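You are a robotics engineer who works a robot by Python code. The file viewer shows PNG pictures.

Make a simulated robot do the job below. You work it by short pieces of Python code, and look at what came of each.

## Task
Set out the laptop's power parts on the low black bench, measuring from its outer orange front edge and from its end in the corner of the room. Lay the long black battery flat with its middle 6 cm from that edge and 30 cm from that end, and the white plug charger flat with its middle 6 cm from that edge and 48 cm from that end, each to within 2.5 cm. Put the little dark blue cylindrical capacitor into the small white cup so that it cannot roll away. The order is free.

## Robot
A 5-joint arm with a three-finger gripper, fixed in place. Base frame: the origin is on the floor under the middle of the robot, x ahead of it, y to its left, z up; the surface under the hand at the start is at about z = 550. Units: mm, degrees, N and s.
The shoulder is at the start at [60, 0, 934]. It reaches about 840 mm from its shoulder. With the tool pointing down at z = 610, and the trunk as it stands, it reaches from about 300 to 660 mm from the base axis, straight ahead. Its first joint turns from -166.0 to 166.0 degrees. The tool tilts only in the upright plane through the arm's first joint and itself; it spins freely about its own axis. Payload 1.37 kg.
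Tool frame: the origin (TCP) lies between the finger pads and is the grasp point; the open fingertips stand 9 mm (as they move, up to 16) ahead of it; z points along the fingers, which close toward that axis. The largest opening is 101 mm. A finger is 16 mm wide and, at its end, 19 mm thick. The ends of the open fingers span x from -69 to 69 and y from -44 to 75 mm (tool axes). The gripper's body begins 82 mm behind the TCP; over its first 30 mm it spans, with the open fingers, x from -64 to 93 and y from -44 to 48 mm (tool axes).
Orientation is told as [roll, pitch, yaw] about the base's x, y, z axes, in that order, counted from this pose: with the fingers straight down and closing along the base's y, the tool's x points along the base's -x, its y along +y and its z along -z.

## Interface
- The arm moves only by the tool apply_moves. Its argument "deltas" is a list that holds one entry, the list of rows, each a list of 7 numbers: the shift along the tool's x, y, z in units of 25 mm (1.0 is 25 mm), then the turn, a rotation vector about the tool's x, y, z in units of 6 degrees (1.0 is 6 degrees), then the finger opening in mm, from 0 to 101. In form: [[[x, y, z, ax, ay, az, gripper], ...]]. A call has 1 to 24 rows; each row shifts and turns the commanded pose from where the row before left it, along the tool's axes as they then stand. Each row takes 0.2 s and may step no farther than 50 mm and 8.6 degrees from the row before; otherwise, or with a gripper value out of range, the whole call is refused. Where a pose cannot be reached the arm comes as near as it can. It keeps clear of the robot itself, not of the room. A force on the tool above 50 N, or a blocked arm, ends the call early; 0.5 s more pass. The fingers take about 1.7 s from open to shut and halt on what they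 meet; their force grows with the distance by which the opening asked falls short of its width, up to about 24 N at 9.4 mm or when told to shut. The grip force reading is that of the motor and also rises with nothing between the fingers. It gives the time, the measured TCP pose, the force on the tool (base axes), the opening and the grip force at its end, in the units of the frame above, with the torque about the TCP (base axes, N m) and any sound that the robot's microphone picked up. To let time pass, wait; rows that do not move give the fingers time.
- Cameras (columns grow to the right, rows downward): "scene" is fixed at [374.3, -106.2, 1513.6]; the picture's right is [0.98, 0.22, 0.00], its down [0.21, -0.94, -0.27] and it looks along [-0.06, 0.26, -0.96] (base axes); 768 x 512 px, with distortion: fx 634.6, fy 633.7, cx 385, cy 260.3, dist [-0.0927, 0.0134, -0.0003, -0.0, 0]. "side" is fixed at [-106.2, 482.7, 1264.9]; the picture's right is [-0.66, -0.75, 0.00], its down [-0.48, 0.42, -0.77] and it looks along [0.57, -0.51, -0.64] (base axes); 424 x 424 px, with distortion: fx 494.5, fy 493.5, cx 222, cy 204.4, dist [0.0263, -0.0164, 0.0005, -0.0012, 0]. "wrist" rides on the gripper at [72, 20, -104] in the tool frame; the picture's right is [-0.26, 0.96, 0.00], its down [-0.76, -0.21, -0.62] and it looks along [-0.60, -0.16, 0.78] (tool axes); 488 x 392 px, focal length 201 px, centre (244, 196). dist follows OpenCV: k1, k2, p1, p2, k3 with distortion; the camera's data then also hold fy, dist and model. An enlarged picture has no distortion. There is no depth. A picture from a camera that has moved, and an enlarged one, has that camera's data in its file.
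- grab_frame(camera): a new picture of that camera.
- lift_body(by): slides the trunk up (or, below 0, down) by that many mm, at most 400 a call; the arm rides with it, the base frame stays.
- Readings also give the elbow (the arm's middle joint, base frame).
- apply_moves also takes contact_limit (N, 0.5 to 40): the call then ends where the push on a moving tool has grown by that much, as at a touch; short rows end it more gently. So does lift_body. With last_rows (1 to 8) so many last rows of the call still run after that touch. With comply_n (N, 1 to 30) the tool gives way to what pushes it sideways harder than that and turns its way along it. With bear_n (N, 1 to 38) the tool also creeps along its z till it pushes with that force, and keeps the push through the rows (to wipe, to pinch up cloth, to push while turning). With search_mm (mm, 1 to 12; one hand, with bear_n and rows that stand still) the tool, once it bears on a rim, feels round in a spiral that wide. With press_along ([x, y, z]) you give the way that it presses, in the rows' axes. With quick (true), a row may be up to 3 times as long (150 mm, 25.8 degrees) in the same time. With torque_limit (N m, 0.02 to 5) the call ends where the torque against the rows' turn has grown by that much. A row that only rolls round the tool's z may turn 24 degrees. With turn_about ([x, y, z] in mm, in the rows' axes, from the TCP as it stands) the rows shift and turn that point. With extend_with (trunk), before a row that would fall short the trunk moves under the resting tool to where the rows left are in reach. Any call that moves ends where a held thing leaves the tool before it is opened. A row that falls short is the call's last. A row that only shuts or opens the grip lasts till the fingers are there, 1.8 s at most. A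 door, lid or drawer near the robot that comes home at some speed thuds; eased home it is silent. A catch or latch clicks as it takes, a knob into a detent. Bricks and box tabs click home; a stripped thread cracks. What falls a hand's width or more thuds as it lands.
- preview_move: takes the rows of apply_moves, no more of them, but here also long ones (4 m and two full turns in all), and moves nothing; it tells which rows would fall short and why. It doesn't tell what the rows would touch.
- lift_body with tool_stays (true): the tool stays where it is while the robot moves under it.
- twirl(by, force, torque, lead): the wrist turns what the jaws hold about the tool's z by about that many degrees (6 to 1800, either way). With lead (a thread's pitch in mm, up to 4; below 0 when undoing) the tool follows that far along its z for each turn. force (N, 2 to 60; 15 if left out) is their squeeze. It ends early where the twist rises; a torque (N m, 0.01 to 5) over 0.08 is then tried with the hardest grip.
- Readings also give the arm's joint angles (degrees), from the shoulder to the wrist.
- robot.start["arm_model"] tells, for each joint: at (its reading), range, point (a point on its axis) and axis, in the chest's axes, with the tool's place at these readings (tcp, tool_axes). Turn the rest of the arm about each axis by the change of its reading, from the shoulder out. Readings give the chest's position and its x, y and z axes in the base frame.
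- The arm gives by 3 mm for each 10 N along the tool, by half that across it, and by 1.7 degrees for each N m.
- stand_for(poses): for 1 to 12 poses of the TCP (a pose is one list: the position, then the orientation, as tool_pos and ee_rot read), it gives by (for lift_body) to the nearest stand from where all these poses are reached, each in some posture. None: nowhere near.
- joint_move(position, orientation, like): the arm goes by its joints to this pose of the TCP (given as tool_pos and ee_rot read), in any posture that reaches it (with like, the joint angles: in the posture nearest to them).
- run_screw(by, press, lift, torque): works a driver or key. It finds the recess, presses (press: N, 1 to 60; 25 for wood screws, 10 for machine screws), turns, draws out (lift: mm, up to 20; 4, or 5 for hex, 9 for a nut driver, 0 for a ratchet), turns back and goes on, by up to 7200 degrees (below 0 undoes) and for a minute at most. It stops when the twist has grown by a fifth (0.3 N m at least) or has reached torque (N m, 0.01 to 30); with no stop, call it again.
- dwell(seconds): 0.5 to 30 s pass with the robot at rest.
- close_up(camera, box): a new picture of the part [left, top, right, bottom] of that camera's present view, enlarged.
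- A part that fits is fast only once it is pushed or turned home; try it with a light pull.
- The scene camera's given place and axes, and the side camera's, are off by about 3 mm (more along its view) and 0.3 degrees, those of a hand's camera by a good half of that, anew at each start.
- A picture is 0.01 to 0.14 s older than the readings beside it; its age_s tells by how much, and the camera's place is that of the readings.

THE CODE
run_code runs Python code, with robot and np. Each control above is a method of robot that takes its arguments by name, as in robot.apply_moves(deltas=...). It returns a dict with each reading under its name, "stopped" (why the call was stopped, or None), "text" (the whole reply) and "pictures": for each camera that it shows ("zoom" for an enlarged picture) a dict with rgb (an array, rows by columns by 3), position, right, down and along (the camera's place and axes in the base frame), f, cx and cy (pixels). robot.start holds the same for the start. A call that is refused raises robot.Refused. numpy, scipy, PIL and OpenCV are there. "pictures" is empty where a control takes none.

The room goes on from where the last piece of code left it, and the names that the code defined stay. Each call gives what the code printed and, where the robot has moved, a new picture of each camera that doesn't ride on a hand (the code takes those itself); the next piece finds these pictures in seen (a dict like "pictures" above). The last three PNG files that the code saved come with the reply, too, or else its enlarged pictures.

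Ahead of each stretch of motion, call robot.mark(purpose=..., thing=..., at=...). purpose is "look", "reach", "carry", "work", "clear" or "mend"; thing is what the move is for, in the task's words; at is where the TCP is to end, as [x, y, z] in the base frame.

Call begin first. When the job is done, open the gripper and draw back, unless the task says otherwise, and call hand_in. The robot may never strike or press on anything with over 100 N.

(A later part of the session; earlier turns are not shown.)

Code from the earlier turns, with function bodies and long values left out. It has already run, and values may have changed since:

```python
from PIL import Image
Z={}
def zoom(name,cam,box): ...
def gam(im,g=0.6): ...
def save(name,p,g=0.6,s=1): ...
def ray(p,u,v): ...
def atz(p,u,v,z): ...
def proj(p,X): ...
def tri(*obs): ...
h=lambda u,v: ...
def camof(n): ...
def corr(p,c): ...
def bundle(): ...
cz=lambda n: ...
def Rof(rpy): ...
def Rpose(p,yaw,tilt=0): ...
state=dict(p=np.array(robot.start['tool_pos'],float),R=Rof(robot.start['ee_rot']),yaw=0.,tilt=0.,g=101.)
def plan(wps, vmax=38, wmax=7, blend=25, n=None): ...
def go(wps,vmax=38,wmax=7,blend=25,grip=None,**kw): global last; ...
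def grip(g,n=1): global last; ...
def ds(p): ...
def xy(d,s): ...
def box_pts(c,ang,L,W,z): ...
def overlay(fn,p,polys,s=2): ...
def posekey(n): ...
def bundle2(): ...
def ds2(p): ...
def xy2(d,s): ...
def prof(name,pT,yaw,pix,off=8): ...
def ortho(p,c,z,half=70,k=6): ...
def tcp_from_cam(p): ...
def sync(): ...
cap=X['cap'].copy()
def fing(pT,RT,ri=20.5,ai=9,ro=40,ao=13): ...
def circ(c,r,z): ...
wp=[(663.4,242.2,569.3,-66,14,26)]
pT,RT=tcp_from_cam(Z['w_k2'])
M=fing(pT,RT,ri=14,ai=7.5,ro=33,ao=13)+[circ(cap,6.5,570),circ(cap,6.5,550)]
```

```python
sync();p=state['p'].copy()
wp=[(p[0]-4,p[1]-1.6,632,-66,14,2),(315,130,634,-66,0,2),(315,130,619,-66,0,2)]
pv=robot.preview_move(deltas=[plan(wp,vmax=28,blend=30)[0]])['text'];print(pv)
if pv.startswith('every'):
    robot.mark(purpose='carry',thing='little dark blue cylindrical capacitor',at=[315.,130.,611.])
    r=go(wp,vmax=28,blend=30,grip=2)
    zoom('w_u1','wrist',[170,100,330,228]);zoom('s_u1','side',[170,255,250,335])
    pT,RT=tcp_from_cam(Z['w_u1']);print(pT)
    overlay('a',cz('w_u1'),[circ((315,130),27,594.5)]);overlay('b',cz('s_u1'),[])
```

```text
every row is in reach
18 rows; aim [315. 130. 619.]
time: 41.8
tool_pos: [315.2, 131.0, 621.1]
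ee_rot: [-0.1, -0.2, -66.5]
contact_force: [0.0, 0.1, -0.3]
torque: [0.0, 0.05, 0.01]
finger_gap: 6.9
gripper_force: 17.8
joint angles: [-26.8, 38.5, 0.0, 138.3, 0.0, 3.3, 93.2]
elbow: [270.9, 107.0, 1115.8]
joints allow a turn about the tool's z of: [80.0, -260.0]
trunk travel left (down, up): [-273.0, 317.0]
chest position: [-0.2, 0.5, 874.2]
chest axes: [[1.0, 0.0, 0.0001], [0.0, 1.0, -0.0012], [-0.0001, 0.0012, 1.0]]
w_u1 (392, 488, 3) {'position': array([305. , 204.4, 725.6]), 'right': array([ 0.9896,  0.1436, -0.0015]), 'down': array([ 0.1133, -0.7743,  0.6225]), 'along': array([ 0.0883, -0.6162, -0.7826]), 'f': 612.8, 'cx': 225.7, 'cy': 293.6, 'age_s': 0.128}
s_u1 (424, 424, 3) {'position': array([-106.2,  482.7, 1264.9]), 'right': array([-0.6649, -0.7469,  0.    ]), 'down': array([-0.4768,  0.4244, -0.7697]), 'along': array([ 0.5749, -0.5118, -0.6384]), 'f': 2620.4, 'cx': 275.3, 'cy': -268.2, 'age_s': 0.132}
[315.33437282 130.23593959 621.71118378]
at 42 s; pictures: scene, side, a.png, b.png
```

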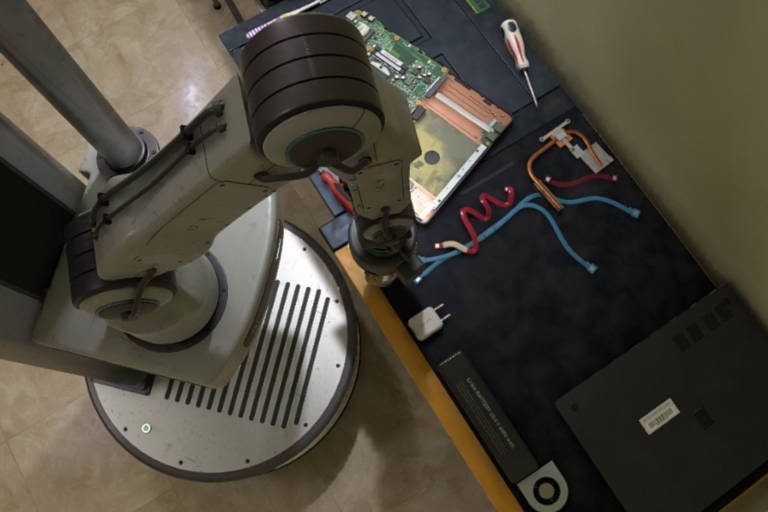

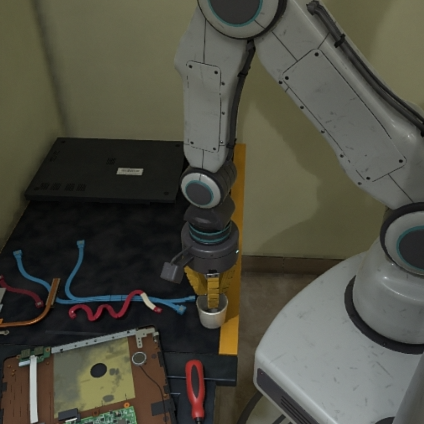

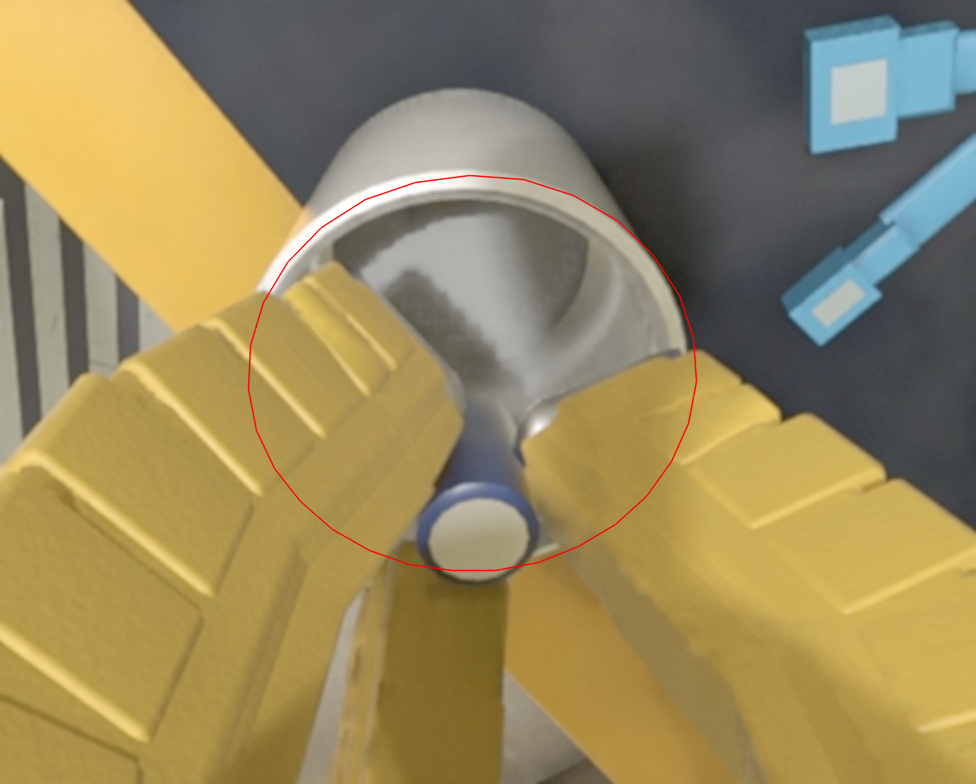

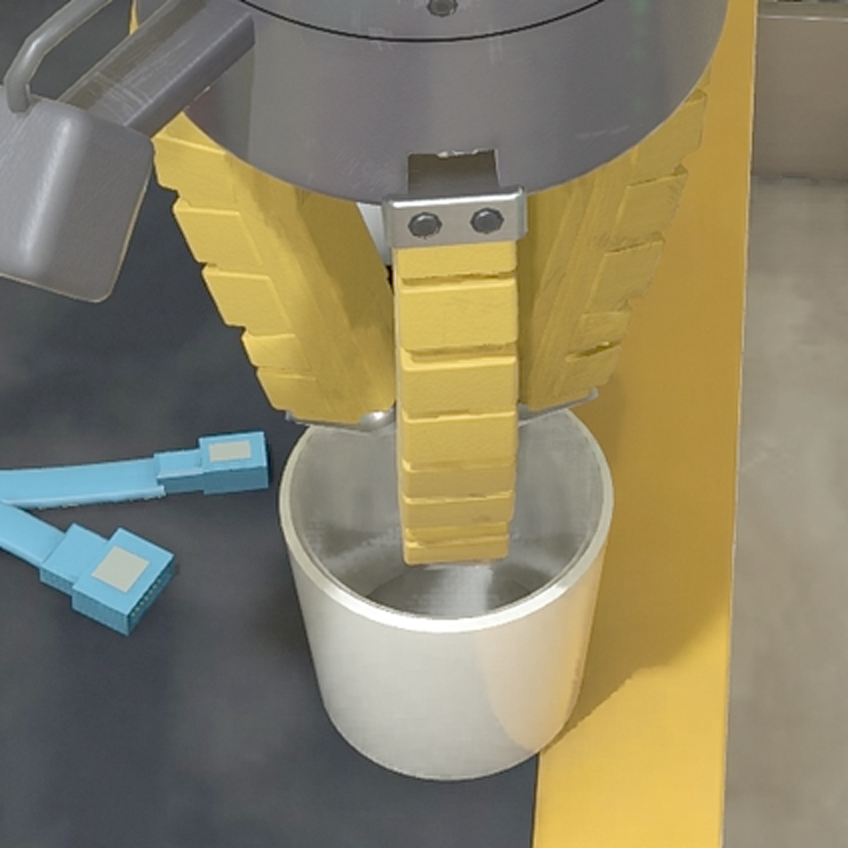

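```python
state['p']=pT.copy()
r=go([(314.6,130.3,611.2,-66,0,2)],vmax=6,grip=2,contact_limit=3)
robot.mark(purpose='clear',thing='little dark blue cylindrical capacitor',at=[314.6,130.3,611.2])
grip(22)
save('a',zoom('w_u2','wrist',[170,100,330,228]),s=2);save('b',zoom('s_u2','side',[170,255,250,335]),s=2)
```

```text
4 rows; aim [314.6 130.3 611.2]
time: 43.0
tool_pos: [315.5, 131.0, 608.4]
ee_rot: [-0.2, -0.2, -66.5]
contact_force: [0.0, 0.4, -0.1]
torque: [0.04, -0.02, 0.02]
finger_gap: 6.9
gripper_force: 17.4
joint angles: [-27.0, 40.9, 0.0, 138.0, 0.0, 1.3, 93.3]
elbow: [281.5, 113.0, 1102.6]
joints allow a turn about the tool's z of: [70.0, -260.0]
trunk travel left (down, up): [-273.0, 317.0]
chest position: [-0.8, 1.4, 874.6]
chest axes: [[1.0, 0.0, 0.0002], [0.0, 1.0, -0.0012], [-0.0002, 0.0012, 1.0]]
time: 43.8
tool_pos: [315.6, 130.6, 608.5]
ee_rot: [-0.2, -0.2, -66.5]
contact_force: [-1.0, -0.9, 0.7]
mean force: [-0.26, 0.05, 0.32]
torque: [0.0, -0.03, 0.01]
finger_gap: 21.8
gripper_force: 3.4
joint angles: [-26.9, 40.9, 0.0, 138.0, 0.0, 1.3, 93.3]
elbow: [281.5, 113.0, 1102.6]
joints allow a turn about the tool's z of: [70.0, -260.0]
trunk travel left (down, up): [-273.0, 317.0]
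chest position: [-0.8, 1.4, 874.6]
chest axes: [[1.0, 0.0, 0.0002], [0.0, 1.0, -0.0011], [-0.0002, 0.0011, 1.0]]
w_u2 (392, 488, 3) {'position': array([306. , 205.1, 713.8]), 'right': array([ 0.9894,  0.1447, -0.0034]), 'down': array([ 0.1153, -0.7741,  0.6225]), 'along': array([ 0.0874, -0.6163, -0.7826]), 'f': 612.8, 'cx': 225.7, 'cy': 293.6, 'age_s': 0.136}
s_u2 (424, 424, 3) {'position': array([-106.2,  482.7, 1264.9]), 'right': array([-0.6649, -0.7469,  0.    ]), 'down': array([-0.4768,  0.4244, -0.7697]), 'along': array([ 0.5749, -0.5118, -0.6384]), 'f': 2620.4, 'cx': 275.3, 'cy': -268.2, 'age_s': 0.14}
at 44 s; pictures: scene, side, a.png, b.png
```

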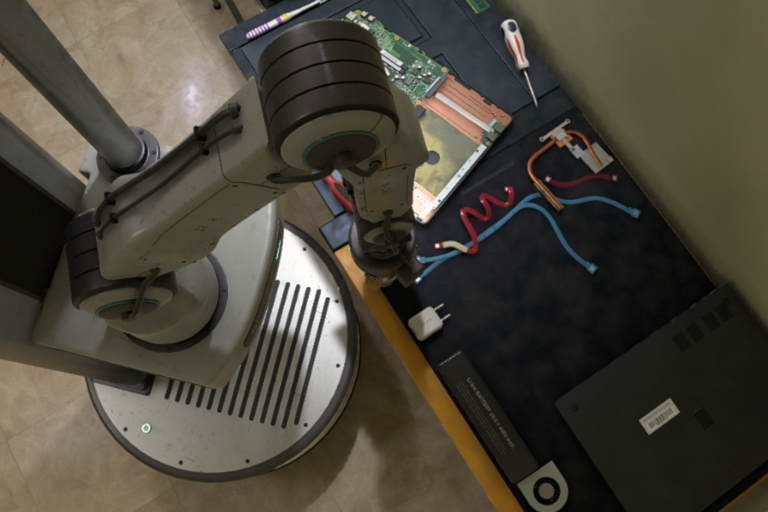

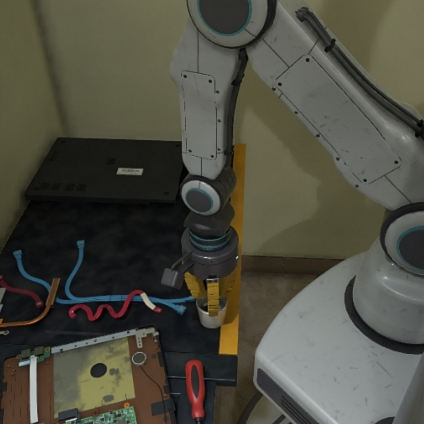

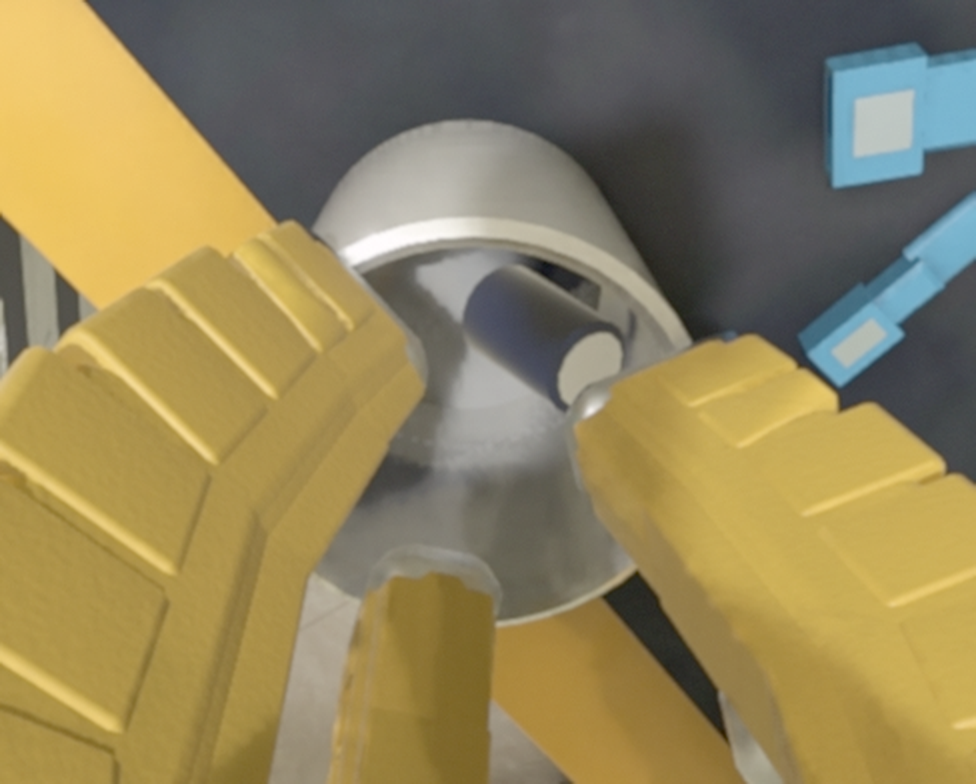

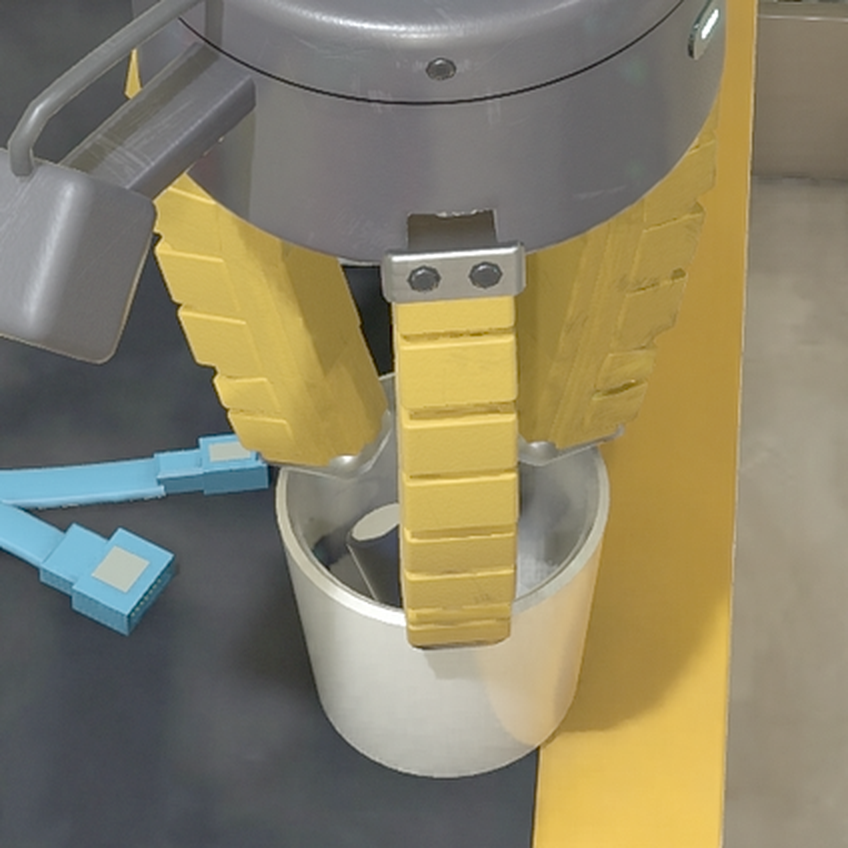

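```python
sync();p=state['p'].copy()
robot.mark(purpose='clear',thing='small white cup',at=[320.,270.,760.])
go([(p[0],p[1],680,-66,0,30),(320,270,760,-66,0,101)],vmax=26,blend=35)
save('a',zoom('f1','scene',[340,230,520,350]),g=.7)
save('b',zoom('f2','scene',[400,335,640,512]),g=.7)
now=robot.grab_frame(camera='scene')['pictures']['scene']['rgb']
Image.fromarray(gam((now*.5+robot.start['pictures']['scene']['rgb']*.5))).resize((1536,1024),Image.LANCZOS).save('c.png')
```

```text
11 rows; aim [320. 270. 760.]
time: 46.5
tool_pos: [318.0, 269.4, 760.7]
ee_rot: [-0.1, 0.0, -65.4]
contact_force: [0.8, 0.6, -0.1]
torque: [-0.02, 0.03, -0.02]
finger_gap: 99.0
gripper_force: 0.0
joint angles: [-46.1, 24.2, 0.0, 113.7, 0.0, 42.2, 111.6]
elbow: [179.4, 124.8, 1168.1]
joints allow a turn about the tool's z of: [60.0, -280.0]
trunk travel left (down, up): [-273.0, 317.0]
chest position: [-1.0, 1.6, 874.6]
chest axes: [[1.0, 0.0, 0.0004], [0.0, 1.0, -0.0014], [-0.0004, 0.0014, 1.0]]
f1 (512, 768, 3) {'position': array([ 374.3, -106.2, 1513.6]), 'right': array([0.9756, 0.2196, 0.    ]), 'down': array([ 0.2117, -0.9404, -0.2662]), 'along': array([-0.0585,  0.2597, -0.9639]), 'f': 2688.5, 'cx': 191.7, 'cy': 129.1, 'age_s': 0.119}
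f2 (512, 768, 3) {'position': array([ 374.3, -106.2, 1513.6]), 'right': array([0.9756, 0.2196, 0.    ]), 'down': array([ 0.2117, -0.9404, -0.2662]), 'along': array([-0.0585,  0.2597, -0.9639]), 'f': 1755.4, 'cx': -0.5, 'cy': -207.3, 'age_s': 0.119}
at 46 s; pictures: scene, side, a.png, b.png, c.png
```

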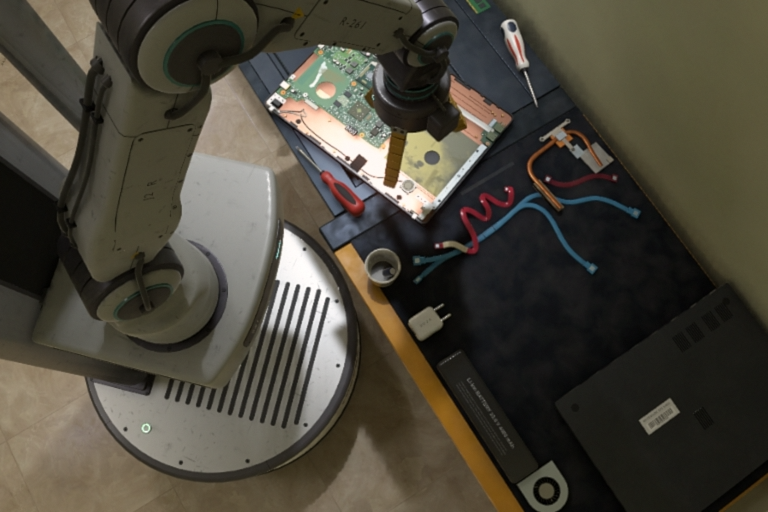

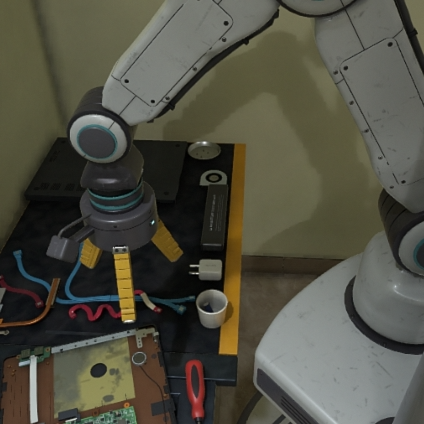

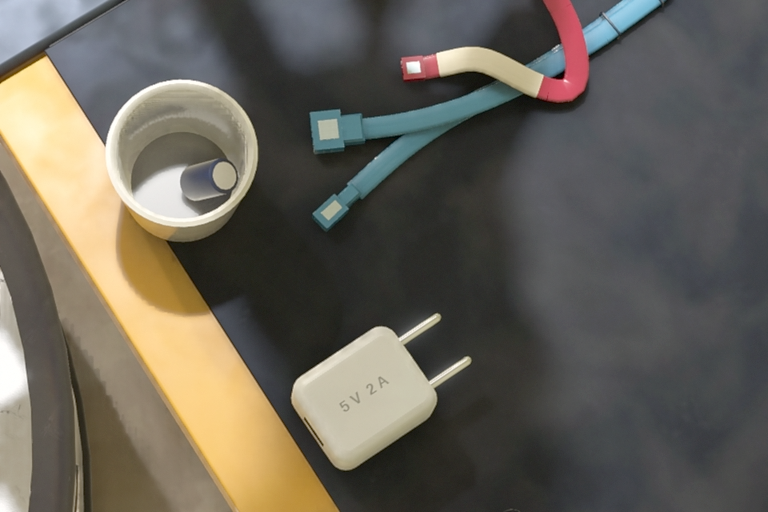

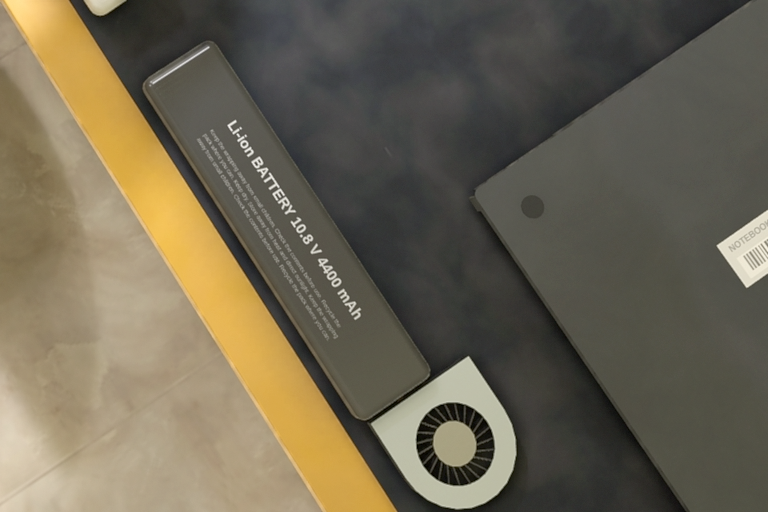

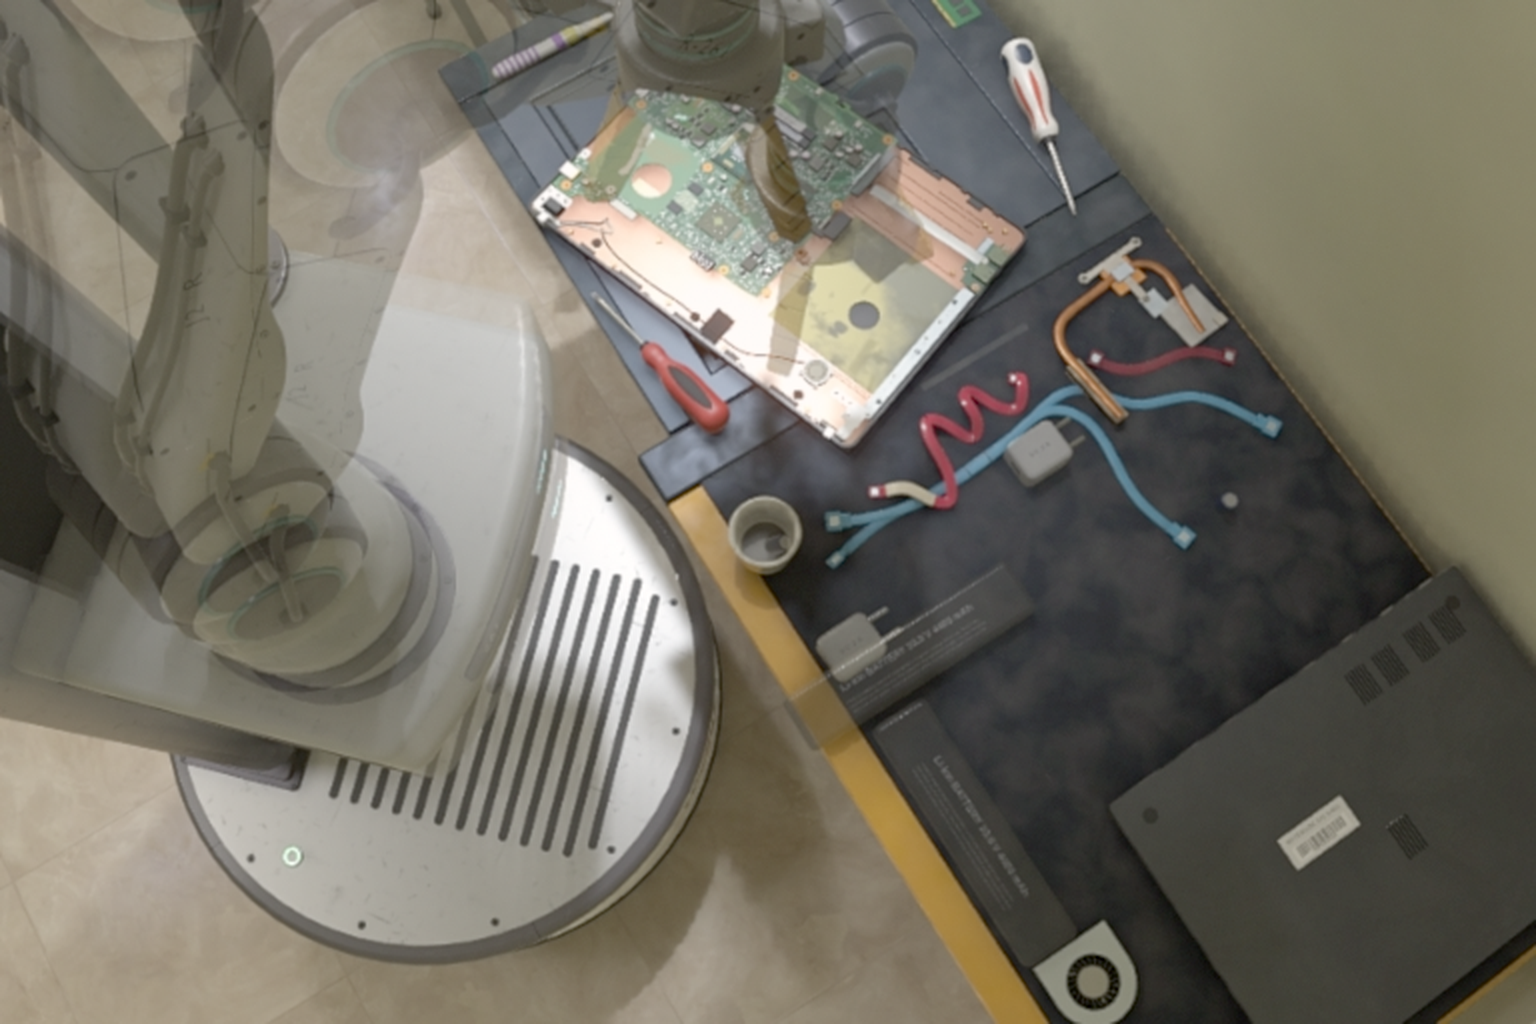

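```python
o=np.array([1,8])
print('battery',ds(np.mean([atz(cz('f2'),u,v,563) for u,v in [(139,85),(212,37),(434,374),(362,425)]],0))+o)
print('charger',ds(atz(cz('f1'),364,394,574.3))+o)
print('cup',atz(cz('f1'),182,153,594.5))
save('a',zoom('f3','side',[170,250,255,335]),s=2)
```

```text
battery [ 60.1 311.3]
charger [ 57.6 474.5]
cup [315.94115752 129.97786618 594.5       ]
f3 (424, 424, 3) {'position': array([-106.2,  482.7, 1264.9]), 'right': array([-0.6649, -0.7469,  0.    ]), 'down': array([-0.4768,  0.4244, -0.7697]), 'along': array([ 0.5749, -0.5118, -0.6384]), 'f': 2468.1, 'cx': 259.3, 'cy': -227.8, 'age_s': 0.112}
at 46 s; pictures: a.png
```

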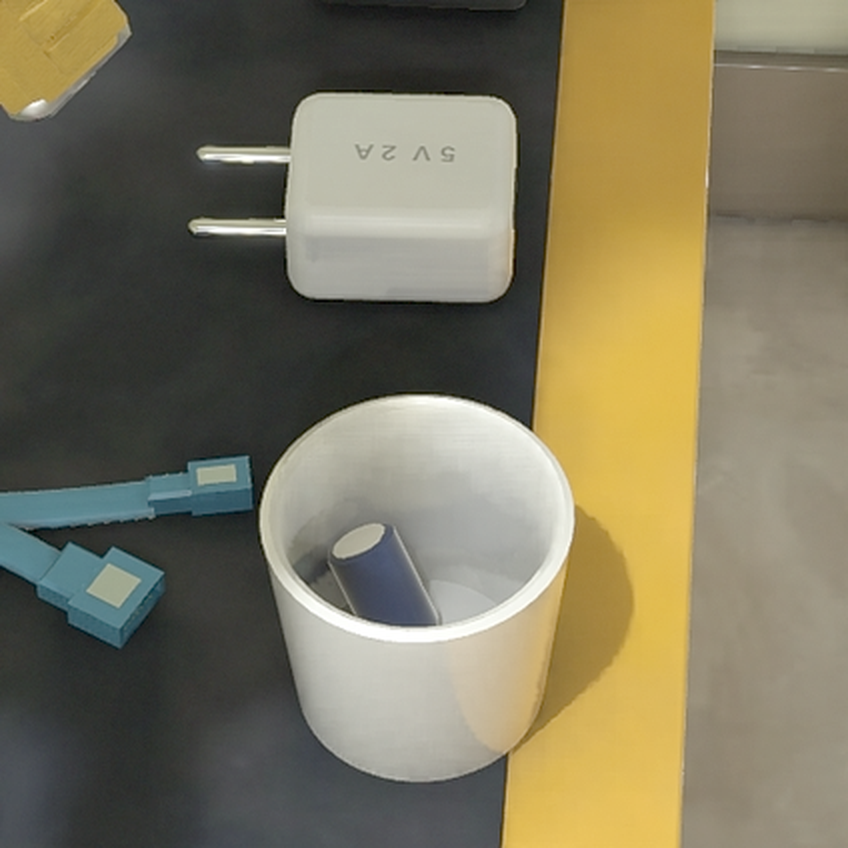

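Request:
hand_in()

```text
Handed in.
```

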